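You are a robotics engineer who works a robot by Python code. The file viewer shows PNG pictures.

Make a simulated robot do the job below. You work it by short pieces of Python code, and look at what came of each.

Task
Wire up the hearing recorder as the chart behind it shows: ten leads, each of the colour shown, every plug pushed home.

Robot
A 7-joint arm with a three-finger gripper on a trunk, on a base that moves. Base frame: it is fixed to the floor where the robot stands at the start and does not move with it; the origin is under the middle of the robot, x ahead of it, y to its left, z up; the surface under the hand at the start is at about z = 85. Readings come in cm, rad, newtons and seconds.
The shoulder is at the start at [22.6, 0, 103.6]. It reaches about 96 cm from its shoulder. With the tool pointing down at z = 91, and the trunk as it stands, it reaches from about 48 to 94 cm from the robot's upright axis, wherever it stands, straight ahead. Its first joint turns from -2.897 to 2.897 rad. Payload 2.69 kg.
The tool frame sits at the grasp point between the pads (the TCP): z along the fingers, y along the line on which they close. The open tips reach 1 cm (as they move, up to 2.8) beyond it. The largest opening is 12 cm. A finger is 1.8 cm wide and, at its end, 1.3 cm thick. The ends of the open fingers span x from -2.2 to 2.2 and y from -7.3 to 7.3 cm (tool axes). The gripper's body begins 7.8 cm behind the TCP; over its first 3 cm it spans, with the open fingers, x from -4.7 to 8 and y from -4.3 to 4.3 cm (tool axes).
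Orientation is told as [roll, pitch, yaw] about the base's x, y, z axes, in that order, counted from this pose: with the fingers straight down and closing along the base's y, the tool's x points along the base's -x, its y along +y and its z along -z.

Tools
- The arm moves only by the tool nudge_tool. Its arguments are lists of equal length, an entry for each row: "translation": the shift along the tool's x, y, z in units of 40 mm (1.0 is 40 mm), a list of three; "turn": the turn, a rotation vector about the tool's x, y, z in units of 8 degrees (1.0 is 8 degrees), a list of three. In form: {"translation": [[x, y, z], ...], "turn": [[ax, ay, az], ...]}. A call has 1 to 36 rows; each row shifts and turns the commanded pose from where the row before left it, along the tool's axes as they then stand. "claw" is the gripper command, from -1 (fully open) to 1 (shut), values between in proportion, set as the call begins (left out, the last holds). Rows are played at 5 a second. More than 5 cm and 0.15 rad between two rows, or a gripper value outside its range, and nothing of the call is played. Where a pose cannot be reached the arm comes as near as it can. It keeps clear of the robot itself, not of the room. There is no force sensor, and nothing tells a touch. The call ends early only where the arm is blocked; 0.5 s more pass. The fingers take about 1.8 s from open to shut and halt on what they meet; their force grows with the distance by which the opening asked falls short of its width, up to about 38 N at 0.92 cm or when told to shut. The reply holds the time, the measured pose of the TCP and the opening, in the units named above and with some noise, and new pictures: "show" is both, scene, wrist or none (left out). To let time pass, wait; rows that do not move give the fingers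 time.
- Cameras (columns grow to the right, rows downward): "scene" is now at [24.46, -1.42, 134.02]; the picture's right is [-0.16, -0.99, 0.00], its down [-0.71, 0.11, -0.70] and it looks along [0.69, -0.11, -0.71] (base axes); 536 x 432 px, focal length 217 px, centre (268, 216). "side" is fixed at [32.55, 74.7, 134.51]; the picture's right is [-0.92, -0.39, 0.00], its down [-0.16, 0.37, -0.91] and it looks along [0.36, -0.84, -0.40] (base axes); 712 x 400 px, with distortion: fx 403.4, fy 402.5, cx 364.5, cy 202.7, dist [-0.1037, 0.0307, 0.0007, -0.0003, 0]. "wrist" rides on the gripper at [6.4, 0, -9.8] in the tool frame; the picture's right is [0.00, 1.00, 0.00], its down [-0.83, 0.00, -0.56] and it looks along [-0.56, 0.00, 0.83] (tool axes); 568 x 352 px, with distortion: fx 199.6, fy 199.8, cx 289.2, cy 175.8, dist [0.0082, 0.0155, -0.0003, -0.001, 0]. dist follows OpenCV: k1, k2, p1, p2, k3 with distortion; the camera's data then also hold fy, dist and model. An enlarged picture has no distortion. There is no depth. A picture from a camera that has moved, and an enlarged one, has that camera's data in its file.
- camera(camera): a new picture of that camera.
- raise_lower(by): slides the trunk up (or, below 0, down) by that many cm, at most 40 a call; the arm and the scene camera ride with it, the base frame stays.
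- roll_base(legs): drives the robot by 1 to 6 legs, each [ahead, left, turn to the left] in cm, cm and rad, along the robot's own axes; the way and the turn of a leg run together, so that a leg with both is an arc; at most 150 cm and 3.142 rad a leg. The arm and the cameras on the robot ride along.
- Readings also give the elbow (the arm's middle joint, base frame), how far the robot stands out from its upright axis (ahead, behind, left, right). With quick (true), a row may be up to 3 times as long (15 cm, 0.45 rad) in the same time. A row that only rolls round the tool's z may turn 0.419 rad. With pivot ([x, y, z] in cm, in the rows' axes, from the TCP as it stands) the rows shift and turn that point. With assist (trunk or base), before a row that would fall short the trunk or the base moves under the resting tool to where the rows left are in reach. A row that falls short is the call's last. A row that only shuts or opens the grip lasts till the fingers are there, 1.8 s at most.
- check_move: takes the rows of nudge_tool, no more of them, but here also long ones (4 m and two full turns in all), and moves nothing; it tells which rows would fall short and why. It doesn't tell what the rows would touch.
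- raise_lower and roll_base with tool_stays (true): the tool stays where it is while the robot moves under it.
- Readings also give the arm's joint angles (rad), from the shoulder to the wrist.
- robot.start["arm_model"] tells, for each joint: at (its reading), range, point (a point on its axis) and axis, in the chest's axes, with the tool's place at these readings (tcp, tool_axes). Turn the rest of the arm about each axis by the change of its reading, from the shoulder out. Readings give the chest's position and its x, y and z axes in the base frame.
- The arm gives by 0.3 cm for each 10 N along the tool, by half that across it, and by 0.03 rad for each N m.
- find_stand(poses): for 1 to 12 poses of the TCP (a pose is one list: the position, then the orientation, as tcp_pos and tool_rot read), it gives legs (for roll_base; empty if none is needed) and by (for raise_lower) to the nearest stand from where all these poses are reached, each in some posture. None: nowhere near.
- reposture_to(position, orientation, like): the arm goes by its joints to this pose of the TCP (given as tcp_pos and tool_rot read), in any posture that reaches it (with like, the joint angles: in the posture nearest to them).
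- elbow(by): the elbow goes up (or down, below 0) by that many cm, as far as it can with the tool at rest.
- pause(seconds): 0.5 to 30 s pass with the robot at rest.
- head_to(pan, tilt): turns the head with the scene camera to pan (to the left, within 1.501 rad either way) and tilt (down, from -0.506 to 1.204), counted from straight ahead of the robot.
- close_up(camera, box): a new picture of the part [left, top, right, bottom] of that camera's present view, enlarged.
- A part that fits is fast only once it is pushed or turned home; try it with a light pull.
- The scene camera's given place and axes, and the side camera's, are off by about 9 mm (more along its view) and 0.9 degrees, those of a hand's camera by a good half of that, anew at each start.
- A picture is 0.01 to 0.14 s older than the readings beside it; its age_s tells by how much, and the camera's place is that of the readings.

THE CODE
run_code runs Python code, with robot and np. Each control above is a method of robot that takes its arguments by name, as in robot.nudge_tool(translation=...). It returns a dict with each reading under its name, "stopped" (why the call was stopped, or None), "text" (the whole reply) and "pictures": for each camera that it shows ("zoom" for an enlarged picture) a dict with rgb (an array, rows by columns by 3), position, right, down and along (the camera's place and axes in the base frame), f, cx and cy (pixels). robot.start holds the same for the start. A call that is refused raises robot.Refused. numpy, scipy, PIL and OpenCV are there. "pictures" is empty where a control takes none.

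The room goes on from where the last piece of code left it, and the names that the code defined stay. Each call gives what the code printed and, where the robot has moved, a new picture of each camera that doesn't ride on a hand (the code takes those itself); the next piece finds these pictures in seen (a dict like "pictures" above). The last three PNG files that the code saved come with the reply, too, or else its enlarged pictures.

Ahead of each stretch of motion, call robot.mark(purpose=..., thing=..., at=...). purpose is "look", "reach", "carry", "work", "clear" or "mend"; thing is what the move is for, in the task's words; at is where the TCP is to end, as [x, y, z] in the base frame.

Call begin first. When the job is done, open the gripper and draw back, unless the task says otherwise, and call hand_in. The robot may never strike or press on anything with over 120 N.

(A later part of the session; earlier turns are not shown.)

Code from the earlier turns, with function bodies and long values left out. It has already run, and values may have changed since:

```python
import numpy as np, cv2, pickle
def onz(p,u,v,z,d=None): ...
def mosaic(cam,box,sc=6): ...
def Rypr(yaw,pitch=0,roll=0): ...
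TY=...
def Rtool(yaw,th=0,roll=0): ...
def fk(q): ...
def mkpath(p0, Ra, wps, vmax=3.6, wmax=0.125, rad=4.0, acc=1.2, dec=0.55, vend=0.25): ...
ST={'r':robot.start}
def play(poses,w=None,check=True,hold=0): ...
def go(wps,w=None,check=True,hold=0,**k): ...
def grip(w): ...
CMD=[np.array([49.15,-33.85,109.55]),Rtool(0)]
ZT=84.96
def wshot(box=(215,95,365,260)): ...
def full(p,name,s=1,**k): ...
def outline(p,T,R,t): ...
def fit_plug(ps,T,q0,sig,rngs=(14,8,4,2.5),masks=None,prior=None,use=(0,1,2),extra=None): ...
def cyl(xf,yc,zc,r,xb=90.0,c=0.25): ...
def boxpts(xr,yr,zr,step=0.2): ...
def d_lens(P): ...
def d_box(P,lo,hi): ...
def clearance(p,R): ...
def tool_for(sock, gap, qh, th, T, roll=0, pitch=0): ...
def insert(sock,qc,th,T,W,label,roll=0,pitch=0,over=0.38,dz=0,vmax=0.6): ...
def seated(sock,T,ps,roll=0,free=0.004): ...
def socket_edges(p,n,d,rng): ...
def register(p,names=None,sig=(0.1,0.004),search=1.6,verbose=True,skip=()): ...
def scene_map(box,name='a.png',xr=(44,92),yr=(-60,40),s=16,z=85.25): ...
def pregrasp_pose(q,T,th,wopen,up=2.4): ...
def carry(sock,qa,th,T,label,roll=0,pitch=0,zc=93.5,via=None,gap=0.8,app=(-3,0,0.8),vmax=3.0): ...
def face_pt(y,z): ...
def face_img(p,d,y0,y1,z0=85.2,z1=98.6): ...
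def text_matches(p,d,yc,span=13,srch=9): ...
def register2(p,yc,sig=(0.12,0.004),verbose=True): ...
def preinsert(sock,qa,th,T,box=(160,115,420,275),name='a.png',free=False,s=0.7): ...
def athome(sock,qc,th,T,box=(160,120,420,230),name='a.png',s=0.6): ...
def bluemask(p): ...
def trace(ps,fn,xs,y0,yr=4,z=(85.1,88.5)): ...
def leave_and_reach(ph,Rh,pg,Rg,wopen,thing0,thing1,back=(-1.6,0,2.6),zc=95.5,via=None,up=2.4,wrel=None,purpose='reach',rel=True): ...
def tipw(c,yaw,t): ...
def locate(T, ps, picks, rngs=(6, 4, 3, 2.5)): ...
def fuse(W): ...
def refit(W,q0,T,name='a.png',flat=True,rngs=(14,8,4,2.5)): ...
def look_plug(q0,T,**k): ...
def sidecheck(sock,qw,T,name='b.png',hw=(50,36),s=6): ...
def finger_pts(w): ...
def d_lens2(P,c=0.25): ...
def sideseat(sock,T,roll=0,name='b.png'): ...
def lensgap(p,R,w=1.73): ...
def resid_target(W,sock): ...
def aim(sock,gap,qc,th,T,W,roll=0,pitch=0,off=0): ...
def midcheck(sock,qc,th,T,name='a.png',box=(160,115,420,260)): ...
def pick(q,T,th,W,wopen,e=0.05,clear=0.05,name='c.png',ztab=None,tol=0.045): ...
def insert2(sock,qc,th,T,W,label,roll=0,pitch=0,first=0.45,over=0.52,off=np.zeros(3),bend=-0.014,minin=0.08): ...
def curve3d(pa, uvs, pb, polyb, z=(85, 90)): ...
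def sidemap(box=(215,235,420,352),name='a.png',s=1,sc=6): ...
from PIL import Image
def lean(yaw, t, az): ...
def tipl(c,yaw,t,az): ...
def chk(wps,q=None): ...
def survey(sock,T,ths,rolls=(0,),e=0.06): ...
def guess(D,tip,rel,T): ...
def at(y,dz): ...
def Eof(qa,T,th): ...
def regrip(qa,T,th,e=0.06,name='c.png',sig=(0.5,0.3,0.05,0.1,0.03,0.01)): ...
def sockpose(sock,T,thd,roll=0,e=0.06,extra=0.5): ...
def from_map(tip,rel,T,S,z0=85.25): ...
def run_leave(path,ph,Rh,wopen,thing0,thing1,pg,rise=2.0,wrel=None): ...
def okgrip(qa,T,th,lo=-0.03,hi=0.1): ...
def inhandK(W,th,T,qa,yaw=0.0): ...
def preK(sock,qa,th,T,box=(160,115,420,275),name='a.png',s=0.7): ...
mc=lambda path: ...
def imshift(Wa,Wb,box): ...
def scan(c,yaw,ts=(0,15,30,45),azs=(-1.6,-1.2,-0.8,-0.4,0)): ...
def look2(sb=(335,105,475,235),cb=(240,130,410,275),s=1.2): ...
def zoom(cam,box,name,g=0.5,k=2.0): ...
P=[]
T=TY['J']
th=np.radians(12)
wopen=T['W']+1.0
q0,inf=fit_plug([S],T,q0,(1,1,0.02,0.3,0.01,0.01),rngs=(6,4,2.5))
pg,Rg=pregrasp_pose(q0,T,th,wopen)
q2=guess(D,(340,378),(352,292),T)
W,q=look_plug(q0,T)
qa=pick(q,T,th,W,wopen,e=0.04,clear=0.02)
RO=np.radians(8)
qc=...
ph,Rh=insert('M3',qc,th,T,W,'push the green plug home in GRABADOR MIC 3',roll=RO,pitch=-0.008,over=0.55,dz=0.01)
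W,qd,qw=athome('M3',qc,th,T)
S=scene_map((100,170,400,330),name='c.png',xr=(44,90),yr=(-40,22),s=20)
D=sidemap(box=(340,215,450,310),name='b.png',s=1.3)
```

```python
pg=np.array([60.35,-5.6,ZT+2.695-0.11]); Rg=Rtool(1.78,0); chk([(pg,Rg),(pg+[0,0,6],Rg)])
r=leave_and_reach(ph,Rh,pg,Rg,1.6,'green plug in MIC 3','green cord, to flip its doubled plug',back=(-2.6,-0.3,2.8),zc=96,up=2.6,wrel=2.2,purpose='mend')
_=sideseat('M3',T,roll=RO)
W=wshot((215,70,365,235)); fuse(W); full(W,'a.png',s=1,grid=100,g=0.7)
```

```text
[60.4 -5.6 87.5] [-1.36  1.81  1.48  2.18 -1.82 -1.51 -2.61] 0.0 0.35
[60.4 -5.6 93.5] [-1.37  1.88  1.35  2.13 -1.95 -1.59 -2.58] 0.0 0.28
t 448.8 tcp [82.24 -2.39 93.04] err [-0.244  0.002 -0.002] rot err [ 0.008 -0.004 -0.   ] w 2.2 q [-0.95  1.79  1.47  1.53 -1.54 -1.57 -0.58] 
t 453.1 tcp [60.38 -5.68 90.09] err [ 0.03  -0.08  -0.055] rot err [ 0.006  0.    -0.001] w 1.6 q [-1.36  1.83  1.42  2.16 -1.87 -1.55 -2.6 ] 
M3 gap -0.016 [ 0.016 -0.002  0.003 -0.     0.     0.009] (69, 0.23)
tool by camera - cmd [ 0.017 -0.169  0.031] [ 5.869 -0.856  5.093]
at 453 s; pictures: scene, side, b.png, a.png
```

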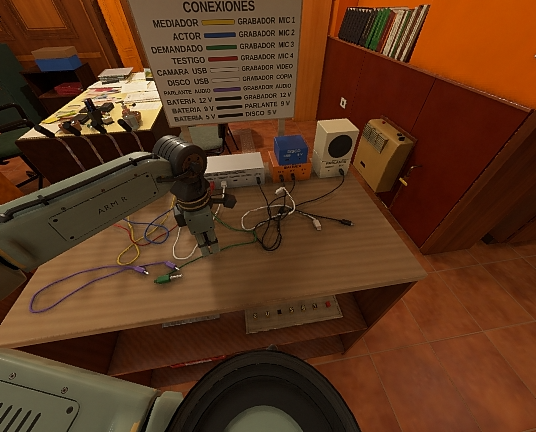

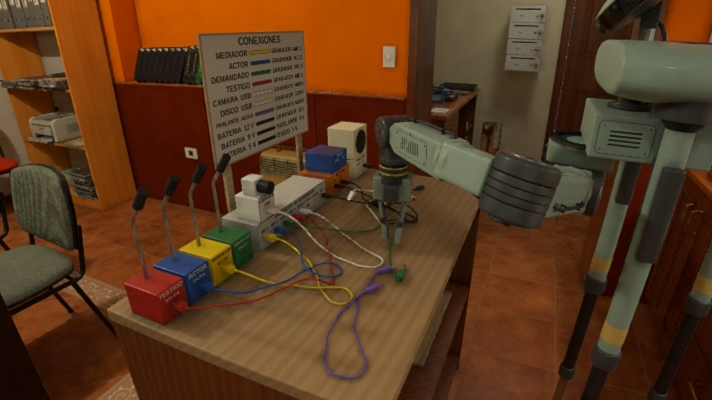

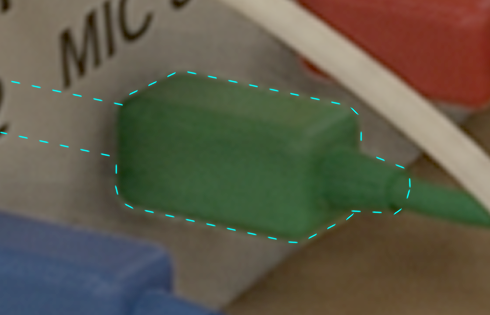

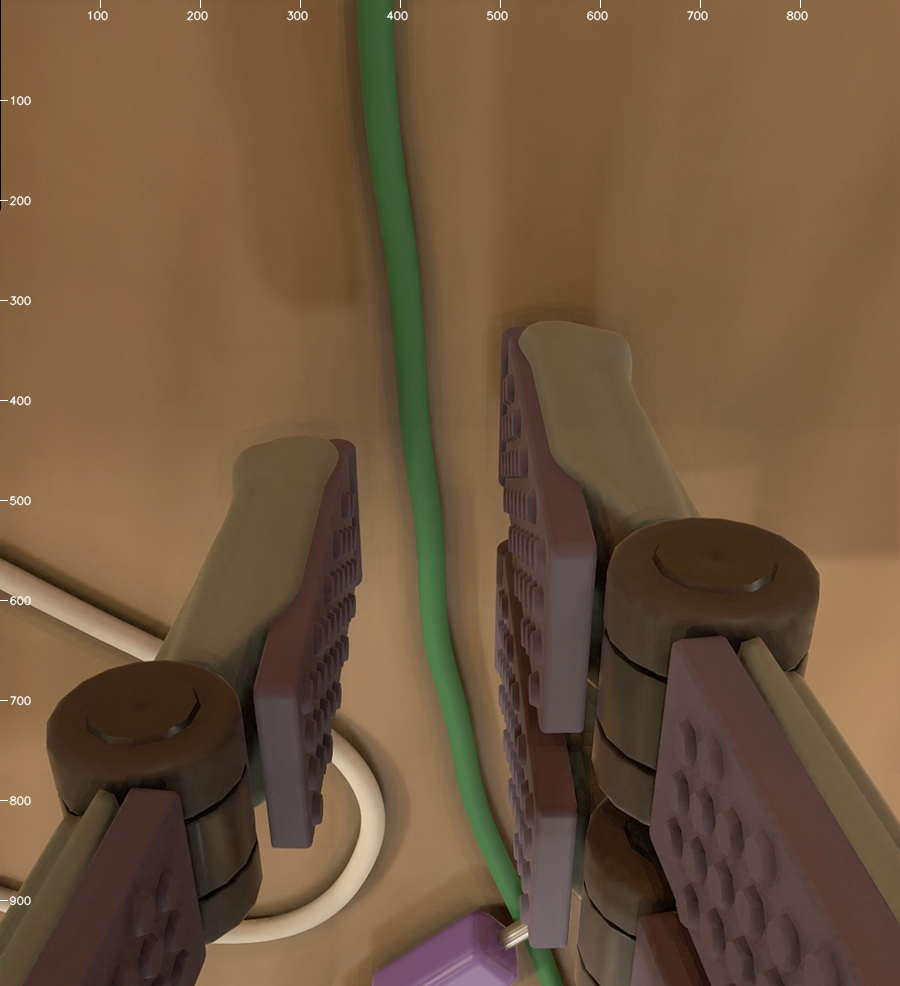

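```python
c=onz(W,417,430,85.17,W['d']); print(c)
pg=np.array([c[0],c[1]+0.08,ZT+2.695-0.11]); Rg=Rtool(1.83,0)
play(mkpath(CMD[0],CMD[1],[(pg,Rg)],vmax=0.9,dec=0.3,vend=0.15),w=1.4)
r=grip(0.0)
W=wshot((235,100,345,200)); full(W,'c.png',s=0.7,grid=0,g=0.7)
wps=[tipl([57.5,-6.8,87.5],1.75,0,0),tipl([55.5,-5.5,97],1.6,6,-1.5),tipl([55,-4,105.5],1.5,14,-1.5),tipl([54.5,-12,101],1.42,10,-1.5),tipl([53.5,-19.5,91.5],1.4,2,-1.5),tipl([53,-22,86.2],1.4,0,0)]
chk(wps)
if 0.15<ST['r']['width']<0.45:
    robot.mark(purpose='mend',thing='green cord, to flip its doubled plug',at=wps[-1][0].tolist())
    r=go(wps,vmax=1.6,wmax=0.1,rad=4,acc=0.3,dec=0.35)
    S=scene_map((100,170,400,330),name='a.png',xr=(44,90),yr=(-40,22),s=20)
    D=sidemap(box=(360,200,470,300),name='b.png',s=1.3)
```

```text
[60.54  -5.613 85.17 ]
t 454.2 tcp [60.59 -5.62 87.78] err [ 0.05  -0.087  0.235] rot err [ 0.003  0.001 -0.002] w 1.41 q [-1.35  1.81  1.48  2.17 -1.82 -1.52 -2.66] 
t 455.4 tcp [60.52 -5.52 87.64] err [-0.02   0.013  0.095] rot err [ 0.002  0.001 -0.002] w 0.32 q [-1.35  1.81  1.48  2.17 -1.82 -1.51 -2.66] 
tool by camera - cmd [0.091 0.018 0.182] [2.559 0.609 3.626]
[57.5 -6.8 89.5] [-1.4   1.85  1.41  2.26 -1.88 -1.52 -2.63] 0.0 0.3
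[55.5 -5.3 99. ] [-1.53  1.87  1.16  2.18 -2.13 -1.64 -2.36] 0.0 0.29
[ 55.   -3.5 107.4] [-1.57  1.88  1.01  2.   -2.31 -1.75 -2.17] 0.0 0.25
[ 54.5 -11.7 103. ] [-1.42  1.88  1.03  2.18 -2.24 -1.65 -2.35] 0.0 0.29
[ 53.5 -19.4  93.5] [-1.15  1.9   1.25  2.36 -2.03 -1.52 -2.66] 0.0 0.2
[ 53.  -22.   88.2] [-1.03  1.88  1.41  2.41 -1.9  -1.45 -2.79] 0.0 0.15
t 462.5 tcp [ 52.93 -22.13  88.24] err [-0.07 -0.13  0.04] rot err [-0.     0.003  0.002] w 0.32 q [-1.03  1.9   1.42  2.41 -1.91 -1.42 -2.78]
at 463 s; pictures: scene, side, c.png, a.png, b.png
```

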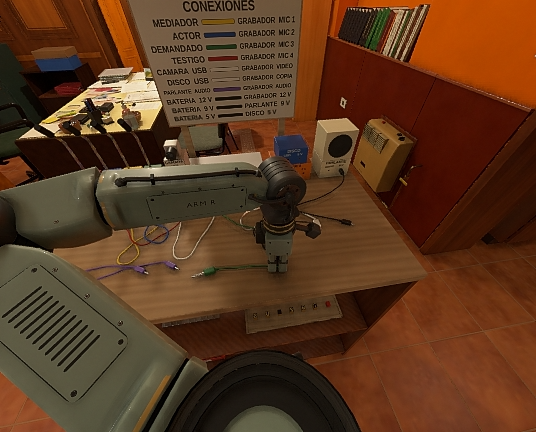

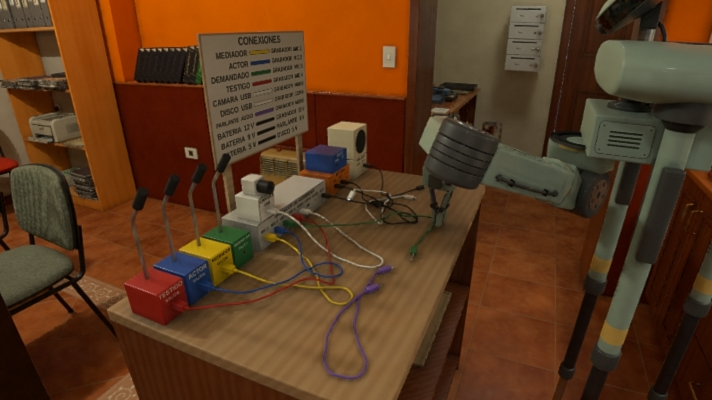

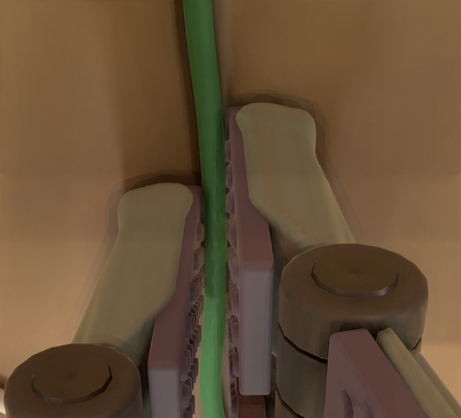

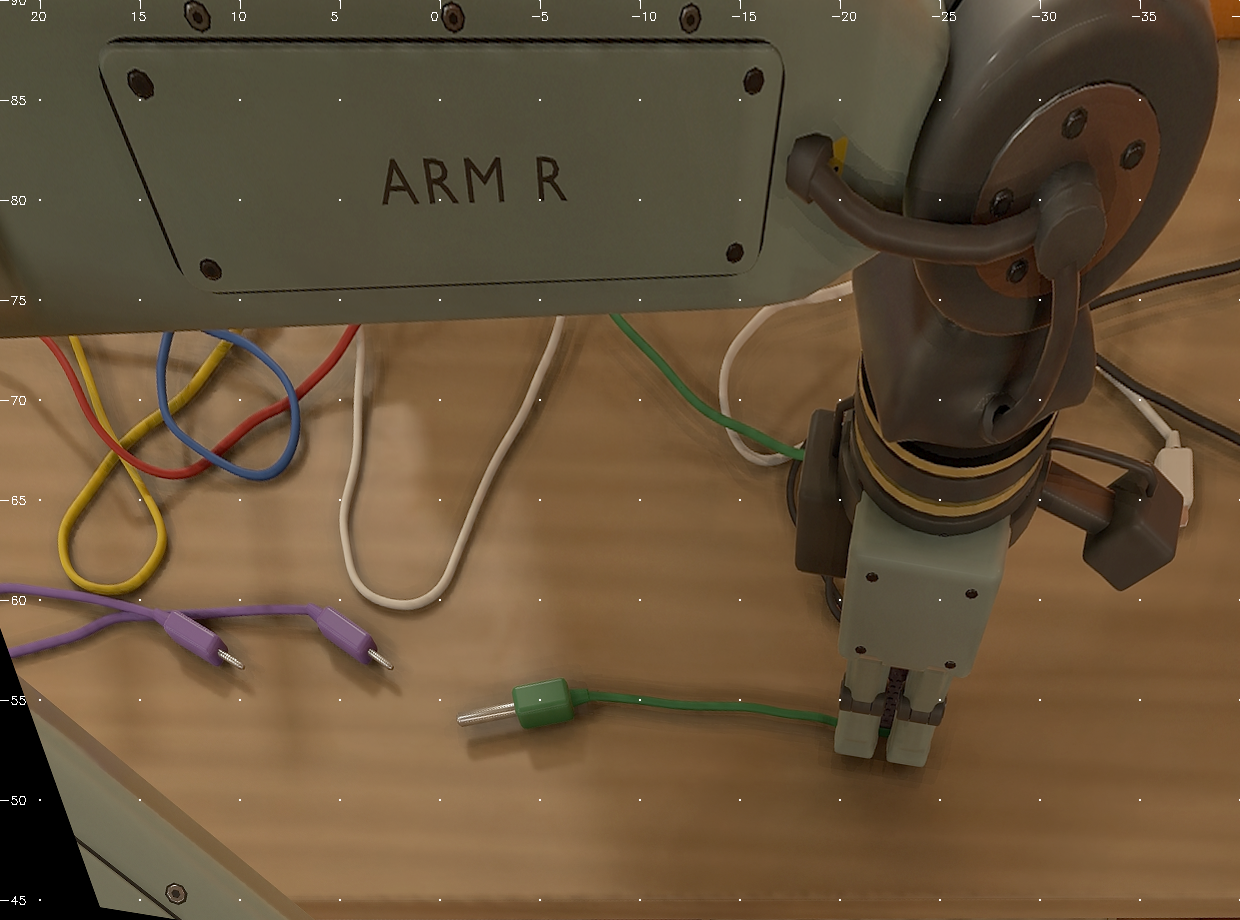

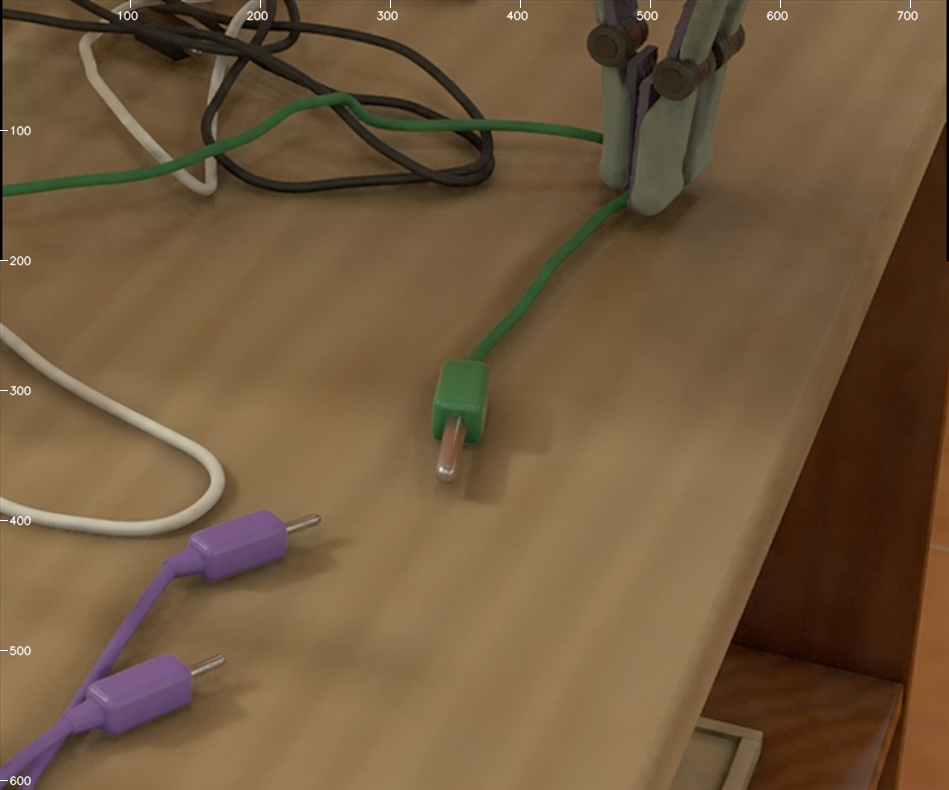

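```python
th=np.radians(9)
q0=from_map((54.0,-0.9),(55.25,-7.45),T,S)
q0,inf=fit_plug([S],T,q0,(1,1,0.02,0.3,0.01,0.01),rngs=(6,4,2.5)); print(q0,inf)
pg,Rg=pregrasp_pose(q0,T,th,wopen); chk([(pg,Rg),(pg+[0,-3,4],Rg)])
r=leave_and_reach(CMD[0].copy(),CMD[1].copy(),pg,Rg,wopen,'green lead','green plug for DEMANDADO',back=(1.2,1.0,3.0),zc=92.5,up=2.4,wrel=1.6,rel=False)
W,q=look_plug(q0,T)
```

```text
len 6.61 model 6.57
[54.286 -3.912 85.696  1.761 -0.     0.   ] (145, 0.17)
[54.8 -6.5 88.1] [-1.37  1.89  1.45  2.36 -1.82 -1.57 -2.75] 0.0 0.21
[54.8 -9.5 92.1] [-1.31  1.96  1.35  2.33 -1.95 -1.6  -2.8 ] 0.0 0.2
t 464.5 tcp [ 53.74 -20.33  91.18] err [-0.122  0.023  0.082] rot err [-0.003  0.001  0.002] w 1.64 q [-1.09  1.91  1.34  2.37 -1.98 -1.48 -2.7 ] 
t 466.6 tcp [54.64 -6.66 90.48] err [-0.147 -0.138  0.003] rot err [ 0.006 -0.001 -0.003] w 2.51 q [-1.37  1.89  1.38  2.34 -1.87 -1.63 -2.74] 
tool by camera - cmd [ 0.107 -0.139  0.136] [ 5.461 -0.969  1.473]
plug [54.192 -3.874 85.697  1.778 -0.    -0.001] moved [-0.094  0.038  0.001  0.017 -0.    -0.001] (183, 0.37) low 84.961
at 467 s; pictures: scene, side, a.png
```

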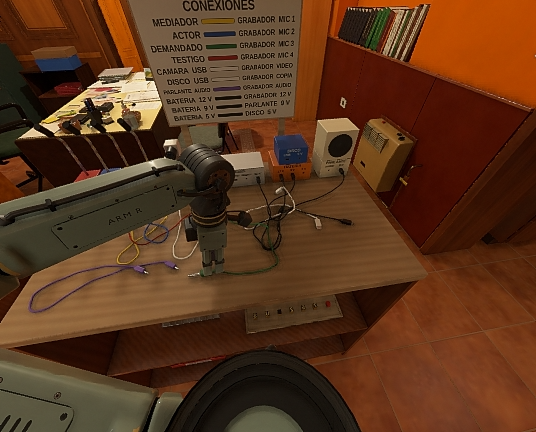

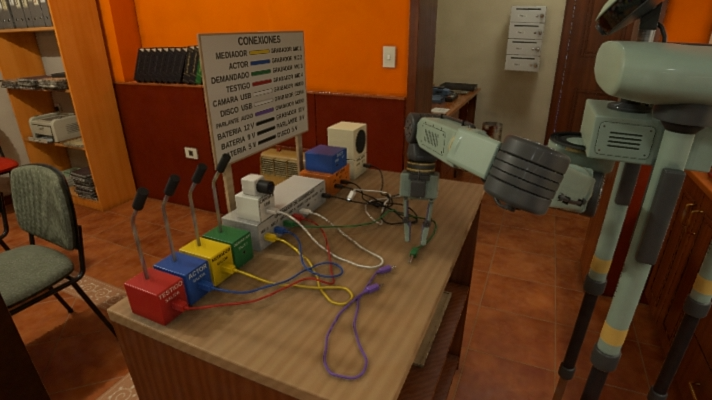

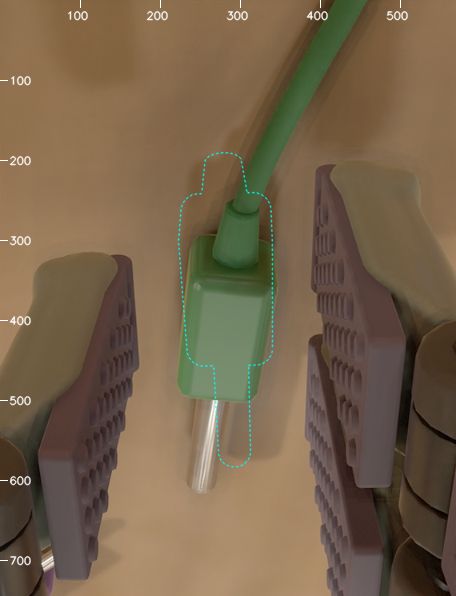

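```python
q0=guess(W,(250,606),(304,256),T); q=refit(W,q0,T)
```

```text
len 6.60605257146663 model 6.567701526697853
plug [54.303 -3.004 85.68   1.624  0.002 -0.   ] moved [ 0.002  0.087 -0.016  0.002  0.002 -0.   ] (324, 0.08) low 84.947
at 467 s; pictures: a.png
```

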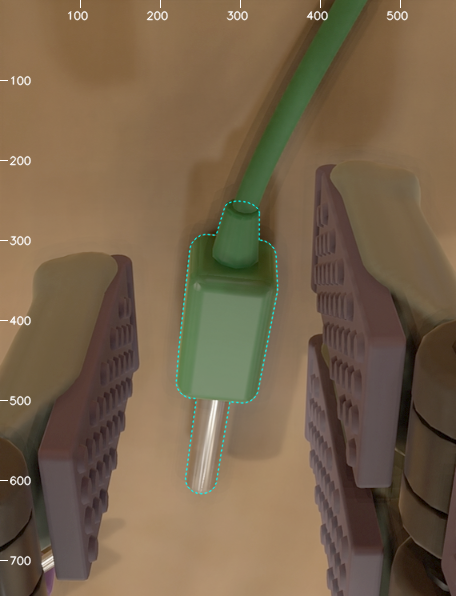

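```python
qa=pick(q,T,th,W,wopen,e=0.03,tol=0.06,clear=0.03)
if okgrip(qa,T,th,hi=0.13):
    r=carry('DEM',qa,th,T,'green plug to DEMANDADO',via=[([64,0,94.5],0.4),([73,10.5,94.5],0.8)],vmax=2.6,app=(-2.5,-0.3,1.2))
    W,qc,qw=preinsert('DEM',qa,th,T)
    _=sidecheck('DEM',qw,T)
```

```text
depth 0.3
t 467.7 tcp [54.47 -5.57 88.2 ] err [ 0.015 -0.03   0.181] rot err [0.003 0.002 0.   ] w 2.51 q [-1.41  1.84  1.42  2.37 -1.79 -1.61 -2.6 ] 
tool by camera - cmd [ 0.042 -0.005  0.229] [3.845 2.003 3.489]
open: vs plan [-0.147  0.157 -0.067  0.006 -0.001  0.007] (271, 0.56) e -0.117
t 468.3 tcp [54.31 -5.74 88.17] err [ 0.028 -0.043  0.15 ] rot err [0.005 0.002 0.001] w 2.51 q [-1.41  1.84  1.42  2.38 -1.79 -1.61 -2.61] 
tool by camera - cmd [ 0.021 -0.034  0.233] [4.455 1.62  7.072]
open: vs plan [-0.028 -0.042 -0.042 -0.002 -0.001  0.   ] (263, 0.25) e 0.002
t 469.5 tcp [54.3  -5.74 88.16] err [ 0.018 -0.043  0.14 ] rot err [0.005 0.002 0.001] w 1.54 q [-1.41  1.84  1.42  2.38 -1.79 -1.61 -2.61] 
tool by camera - cmd [ 0.019 -0.024  0.233] [4.489 1.706 7.154]
in hand [ 2.616 -0.021 -2.427 -0.006 -0.001 -0.   ] vs plan [-0.011 -0.021 -0.051 -0.006 -0.001 -0.   ] (261, 0.33) e 0.019
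grip ok True
t 474.4 tcp [81.58 14.28 90.71] err [-0.126 -0.114  0.166] rot err [0.009 0.002 0.003] w 1.54 q [-1.08  1.65  1.4   1.2  -1.55 -1.6  -0.14] 
tool by camera - cmd [ 0.139 -0.261  0.13 ] [ 6.946 -1.195  7.062]
reg ['DEM'] [0.32] labels 35 med 0.23 y 12.1 23.1 [ 0.068 -0.187 -0.105] [1.82  3.633 1.248]
in hand [ 2.669 -0.013 -2.462 -0.002 -0.002 -0.   ] shift [ 0.054  0.008 -0.035  0.004 -0.001 -0.   ] (362, 0.27) e 0.072
tool-cmd [-0.087 -0.154  0.066] [10.446  0.65   8.617]
tip-socket [-0.835 -0.062  0.032] ypr [ 0.015 -0.001  0.01 ]
no sockets []
at 474 s; pictures: scene, side, c.png, a.png, b.png
```

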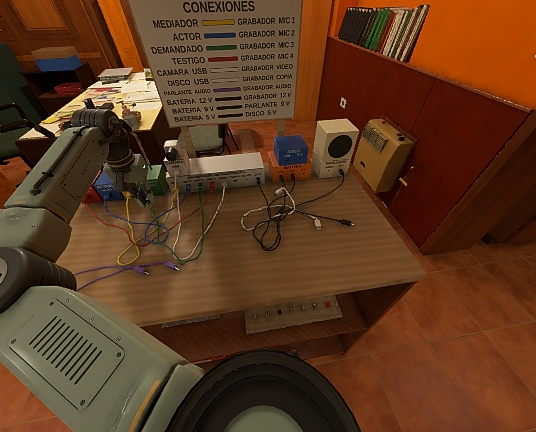

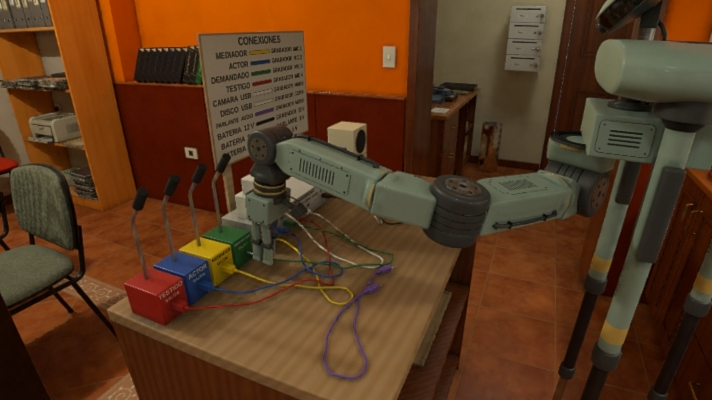

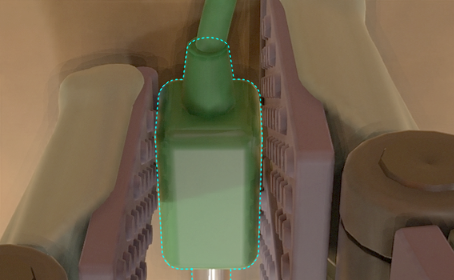

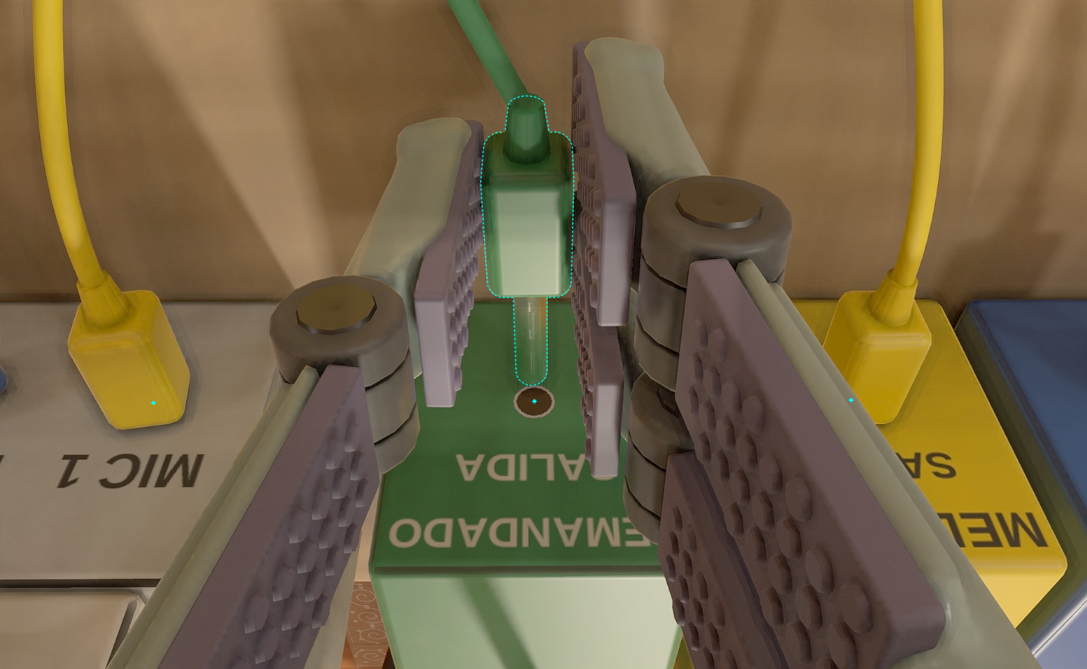

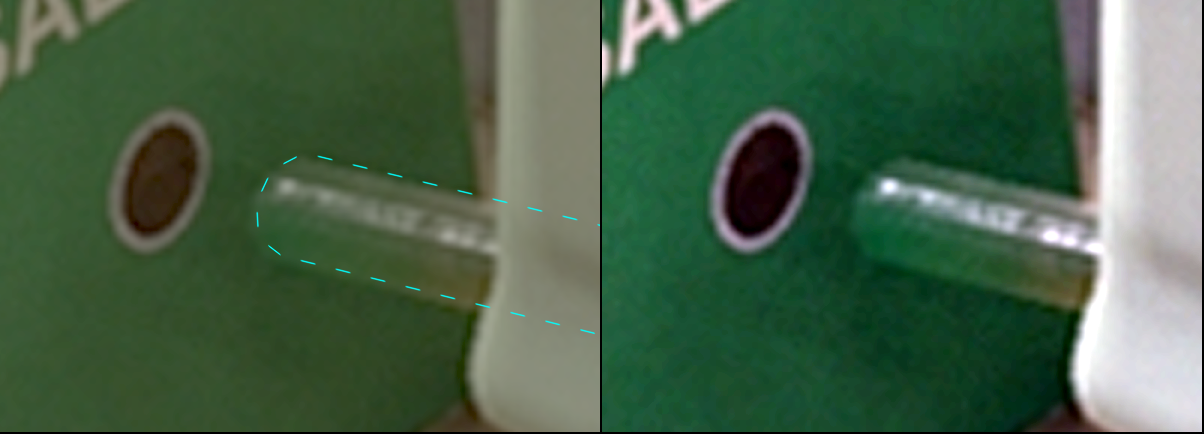

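```python
ph,Rh=insert('DEM',qc,th,T,W,'push the green plug home in DEMANDADO',pitch=-0.008,over=0.55,dz=0.015)
W,qd,qw=athome('DEM',qc,th,T)
S=scene_map((100,160,410,300),name='c.png',xr=(50,92),yr=(-56,22),s=18)
D=sidemap(box=(335,165,440,235),name='b.png',s=1.8)
```

```text
t 476.6 tcp [85.53 14.42 90.51] err [-0.483 -0.142  0.064] rot err [-0.001  0.01  -0.001] w 1.54 q [-0.94  1.66  1.42  0.96 -1.57 -1.6  -0.02] 
tool by camera - cmd [-0.404 -0.176  0.283] [-0.397  9.423  4.84 ]
no sockets []
reg [] [] labels 21 med 0.16 y 19.5 22.5 [ 0.061 -0.174 -0.028] [ 2.246  1.52  -1.115]
shift in hand [-0.002 -0.01  -0.005 -0.004  0.     0.   ] (254, 0.56)
tool-cmd [-0.571 -0.099  0.167] [-0.03  11.687  6.668]
face-socket [0.037 0.016 0.019] [-0.003  0.003 -0.01 ] {}
DEM gap -0.058 [ 0.058  0.018 -0.002 -0.002  0.     0.001] (254, 0.64)
at 477 s; pictures: scene, side, a.png, c.png, b.png
```

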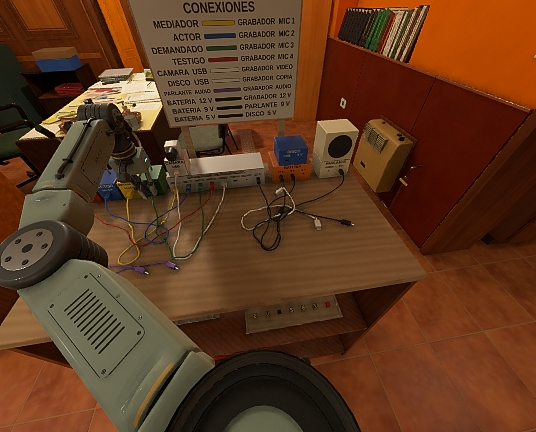

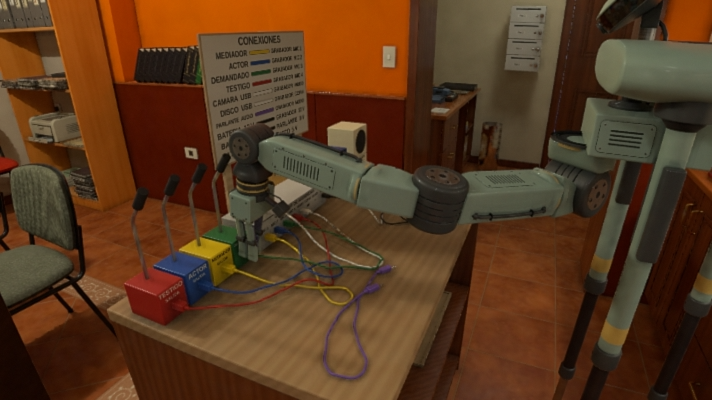

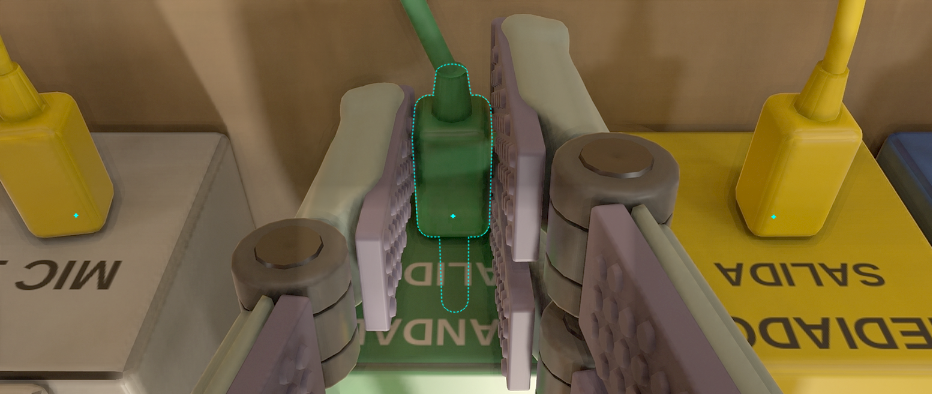

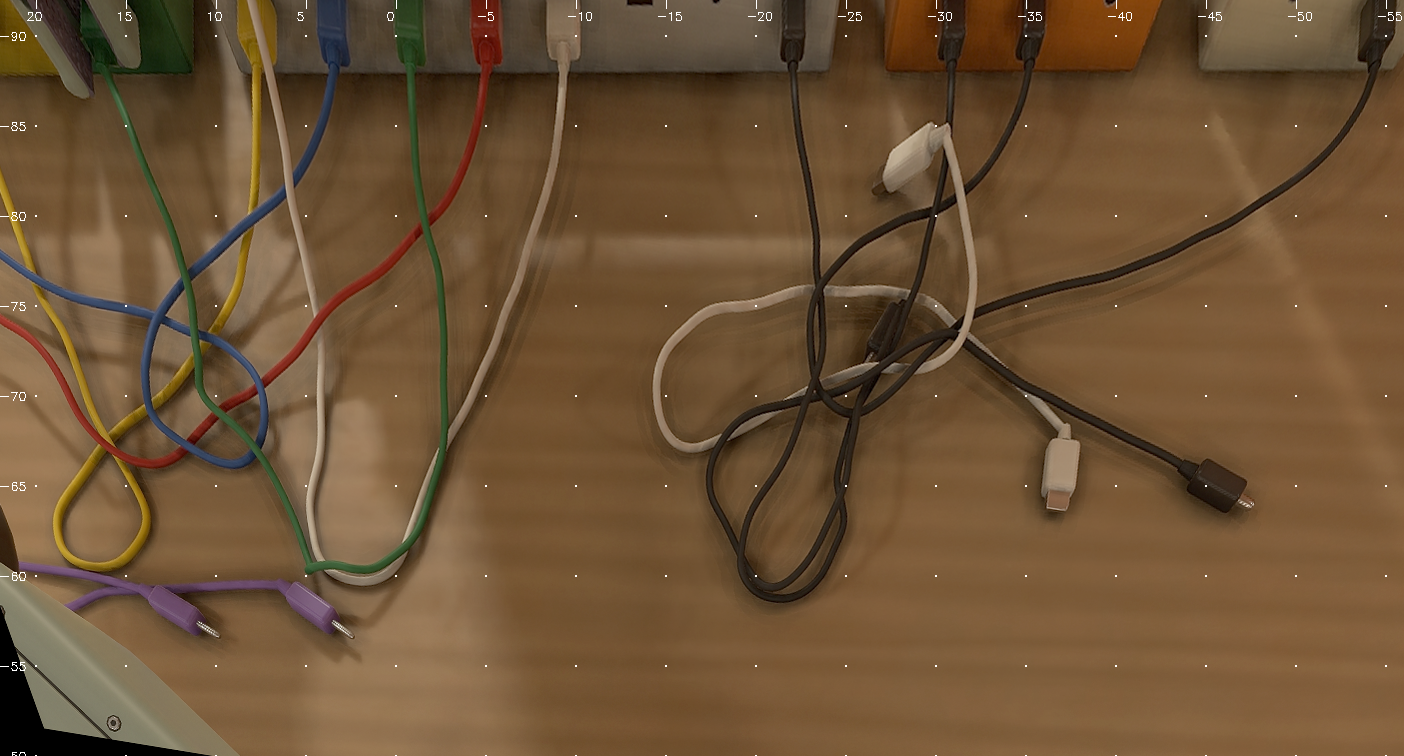

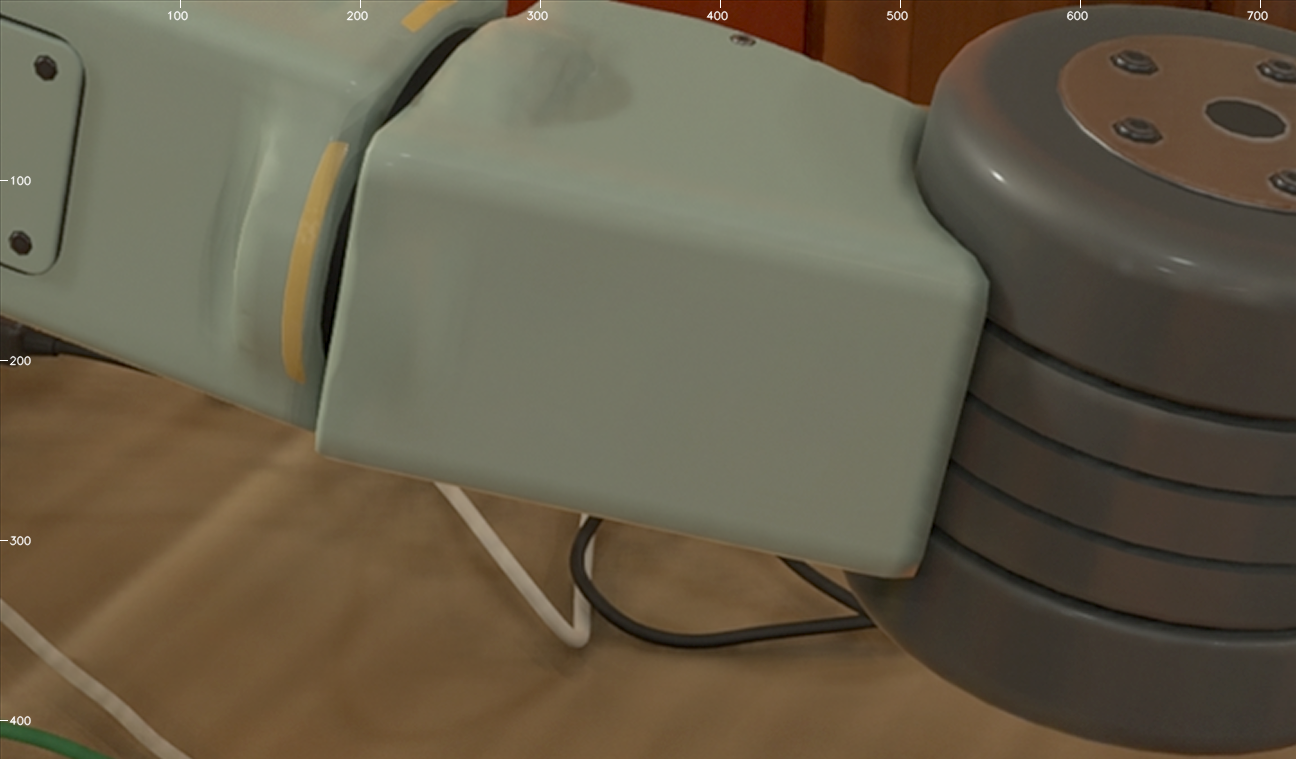

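```python
Z=mosaic('scene',[236,180,326,256]); Z['d']=S['d'].copy(); full(Z,'a.png',s=2.6,g=0.5,grid=100)
print(Z['rgb'].shape)
a,b=P[0]; Image.fromarray((255*(a['rgb'][:200,:420]/255.)**0.5).astype(np.uint8)).resize((1260,600),Image.LANCZOS).save('b.png')
```

```text
(455, 540, 3)
at 477 s; pictures: a.png, b.png
```

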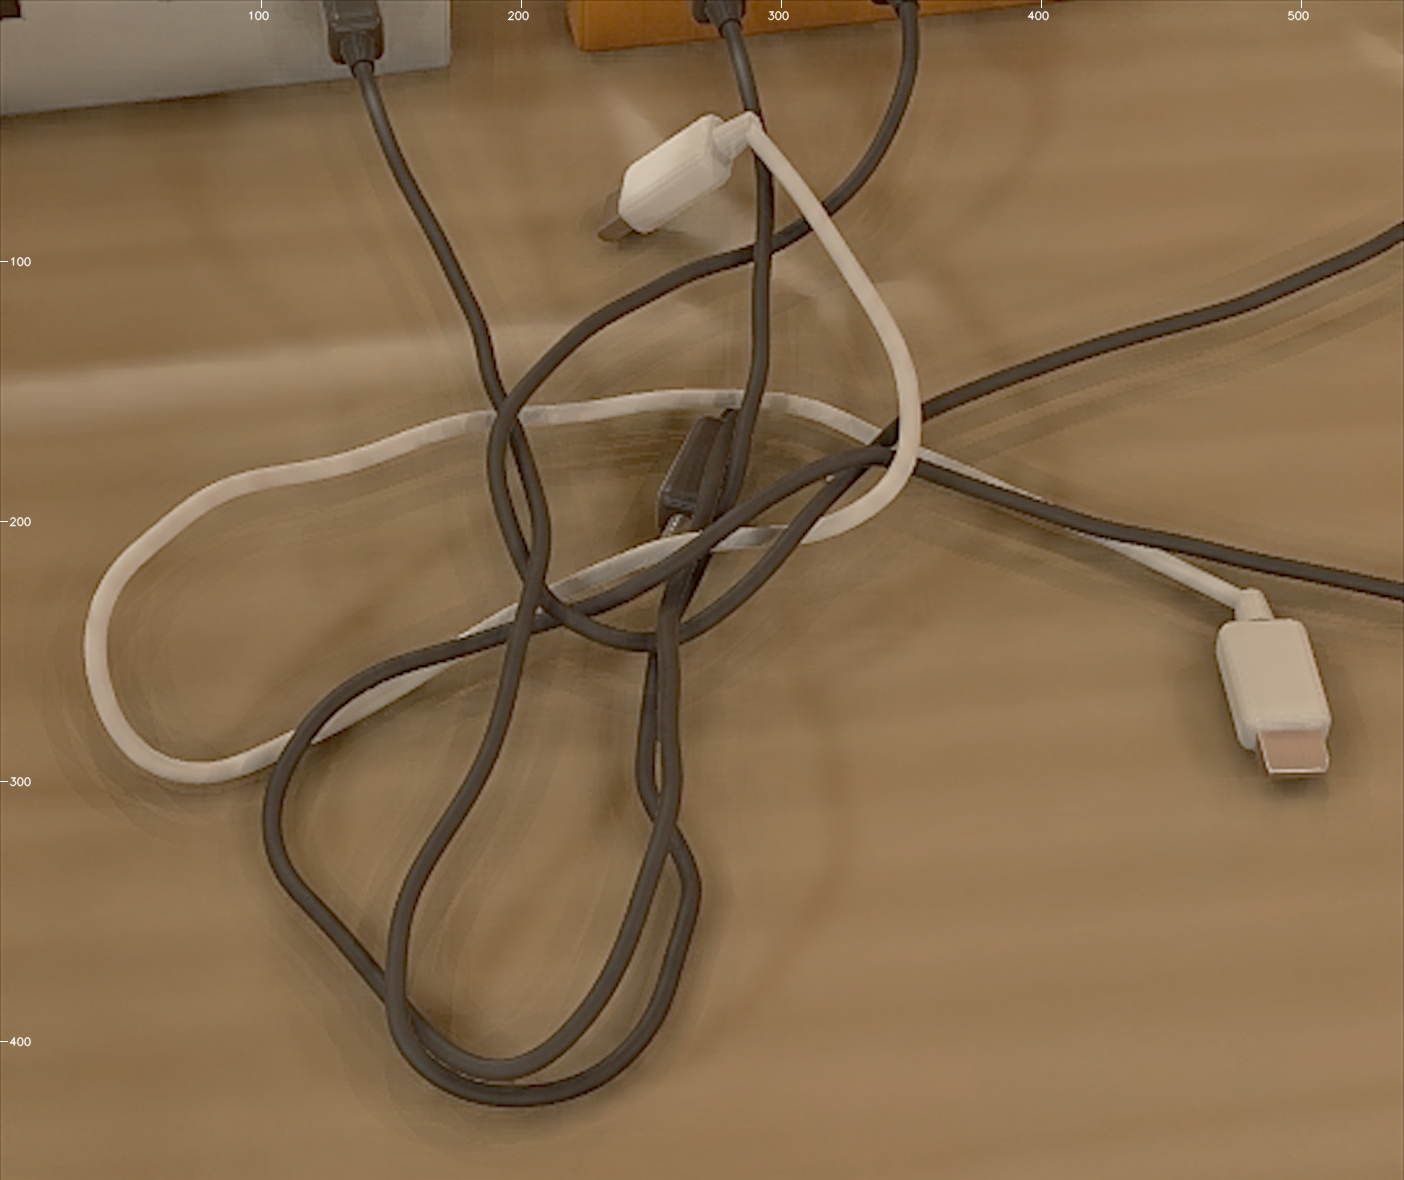

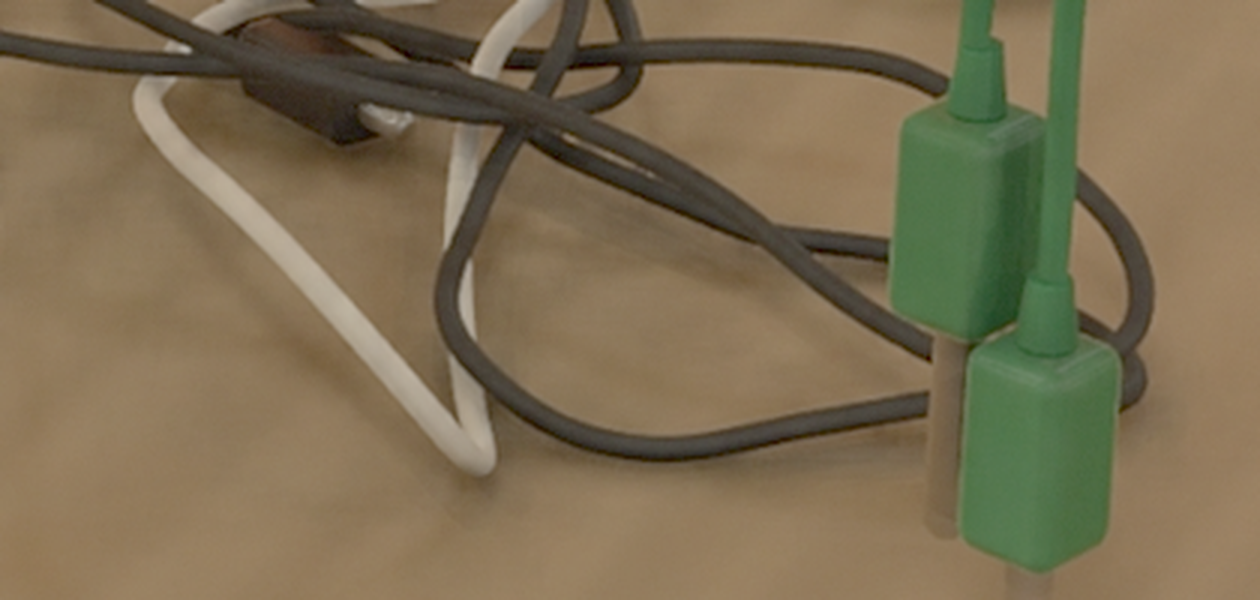

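```python
Tp=TY['J']; T=TY['K']; th=np.radians(8); wopen=T['W']+1.0
q0=from_map((63.85,-47.65),(66.2,-43.45),T,S)
q0,inf=fit_plug([S],T,q0,(1,1,0.02,0.3,0.01,0.01),rngs=(6,4,2.5)); print(q0,inf)
pg,Rg=pregrasp_pose(q0,T,th,wopen); chk([(pg,Rg)])
r=leave_and_reach(ph,Rh,pg,Rg,wopen,'green plug in DEMANDADO','black plug for BATERIA 5 V',back=(-2.8,0,2.8),zc=98,up=2.4,wrel=2.45,via=[([73.5,3,99],0.25),([68,-25,98],0.7)])
W,q=look_plug(q0,T)
_=sideseat('DEM',Tp)
```

```text
len 4.78 model 4.47
[ 64.055 -46.56   85.562  -2.09    0.     -0.   ] (78, 0.07)
[ 65.4 -44.3  88. ] [-0.33  1.69  1.48  1.72 -1.79 -1.53  0.68] 0.0 0.47
t 478.2 tcp [82.62 13.97 93.59] err [-0.205 -0.092  0.164] rot err [ 0.004 -0.001  0.002] w 2.4 q [-1.04  1.69  1.38  1.13 -1.59 -1.64 -0.1 ] 
t 483.4 tcp [ 65.42 -44.27  90.57] err [0.069 0.022 0.137] rot err [ 0.004 -0.001 -0.   ] w 2.21 q [-0.31  1.64  1.38  1.7  -1.75 -1.65  0.67] 
tool by camera - cmd [-0.005 -0.215  0.031] [ 3.87  -1.634  6.465]
plug [ 63.976 -46.626  85.56   -2.093  -0.     -0.003] moved [-0.078 -0.066 -0.002 -0.003 -0.    -0.003] (247, 0.46) low 84.957
no sockets []
DEM gap -0.043 [ 0.043 -0.003  0.004  0.     0.     0.006] (80, 0.14)
at 483 s; pictures: scene, side, a.png, b.png
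```

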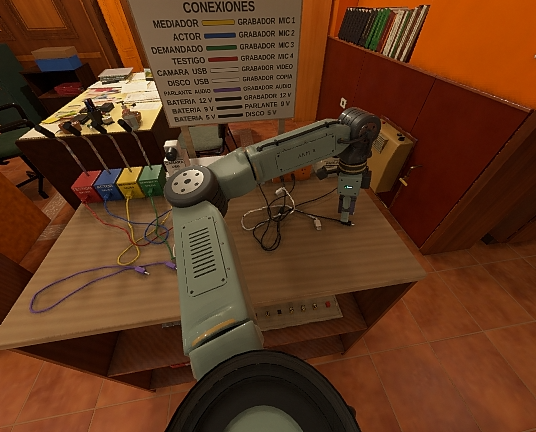

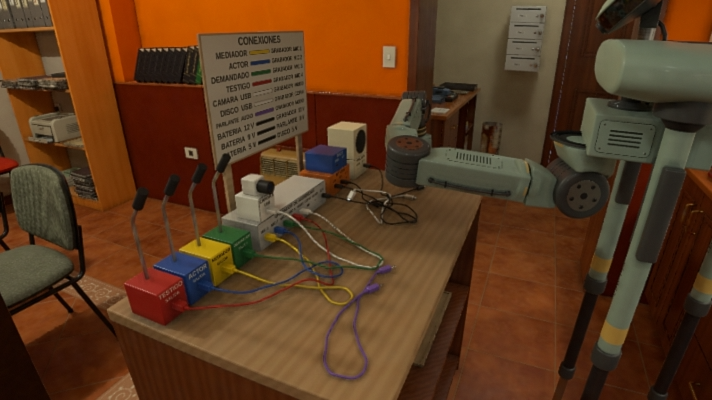

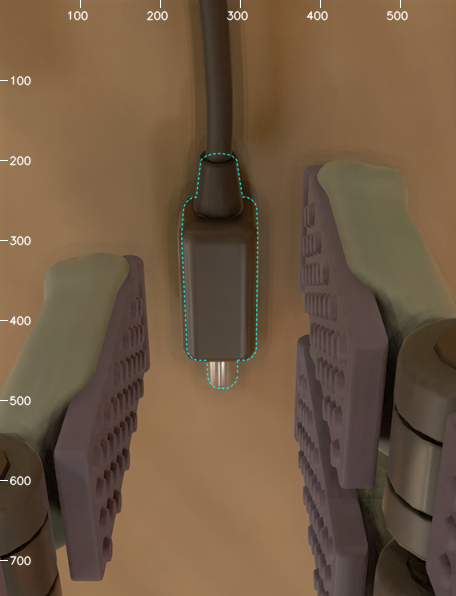

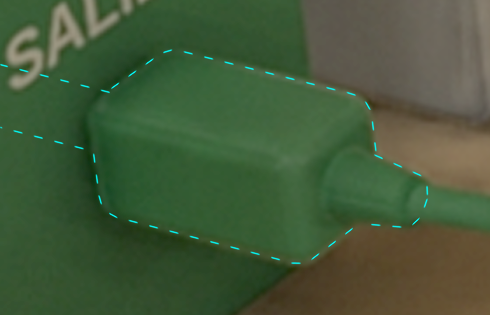

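```python
qa=pick(q,T,th,W,wopen,e=0.02,tol=0.05,clear=0.03)
W2=wshot((255,115,325,200)); qb,inf,hv=inhandK(W2,th,T,qa); print(qb,inf,Eof(qb,T,th))
full(W2,'c.png',s=1.2,g=0.45,grid=0,lines=outline(hv,T,Rypr(*qb[3:]),qb[:3]))
if okgrip(qb,T,th,hi=0.125):
    qa=qb
    r=carry('B5',qa,th,T,'black plug to BATERIA 5 V',via=[([74,-44.5,92.2],0.55)],vmax=2.2,app=(-2.3,-0.9,0.4))
    W,qc,qw=preK('B5',qa,th,T)
    _=sidecheck('B5',qw,T)
```

```text
depth 0.19
t 484.4 tcp [ 65.24 -44.54  88.07] err [ 0.    -0.203  0.089] rot err [ 0.007 -0.001  0.003] w 2.19 q [-0.31  1.62  1.41  1.72 -1.73 -1.61  0.67] 
tool by camera - cmd [ 0.138 -0.088  0.089] [ 7.041 -1.417  8.962]
open: vs plan [-0.156 -0.131  0.012 -0.016  0.    -0.003] (257, 0.39) e -0.136
t 485.0 tcp [ 65.13 -44.43  88.01] err [-0.096 -0.282  0.029] rot err [ 0.007 -0.004  0.003] w 2.19 q [-0.32  1.62  1.41  1.72 -1.73 -1.61  0.66] 
tool by camera - cmd [ 0.051 -0.195  0.116] [ 5.281 -2.737  7.033]
open: vs plan [-0.028  0.024  0.004  0.02  -0.    -0.   ] (233, 0.77) e -0.008
t 486.0 tcp [ 65.15 -44.4   87.96] err [-0.076 -0.252 -0.021] rot err [ 0.006 -0.003  0.005] w 1.32 q [-0.32  1.62  1.41  1.72 -1.73 -1.61  0.67] 
tool by camera - cmd [ 0.144 -0.206  0.074] [3.315 1.146 8.046]
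in hand [ 2.606 -0.082 -2.462 -0.047  0.    -0.004] vs plan [ 0.034 -0.082  0.011 -0.047  0.    -0.004] (231, 0.44) e 0.054
tool by camera - cmd [ 0.144 -0.206  0.074] [3.315 1.146 8.046]
[ 2.617 -0.017 -2.453  0.002  0.001  0.   ] (269, 0.95) 0.06415832971092605
grip ok True
t 491.4 tcp [ 83.94 -38.58  90.55] err [ 0.064 -0.222 -0.017] rot err [ 0.     0.    -0.005] w 1.32 q [-0.22  1.74  1.55  1.2  -1.61 -1.58 -0.98] 
tool by camera - cmd [ 0.156 -0.13  -0.132] [ 1.314 -0.598 -0.357]
reg ['PAU'] [0.05] labels 26 med 0.2 y -48.0 -29.5 [-0.003 -0.047 -0.105] [-0.686  1.188  0.891]
in hand [ 2.607 -0.02  -2.449 -0.002  0.001 -0.   ] shift [-0.009 -0.003  0.004 -0.004  0.    -0.   ] (260, 0.52) e 0.055 width 1.32
tool-cmd [ 0.058 -0.119 -0.079] [ 2.791 -1.289 -0.229]
tip-socket [-0.748 -0.123 -0.071] ypr [-0.001 -0.001  0.002]
at 491 s; pictures: scene, side, a.png, c.png, b.png
```

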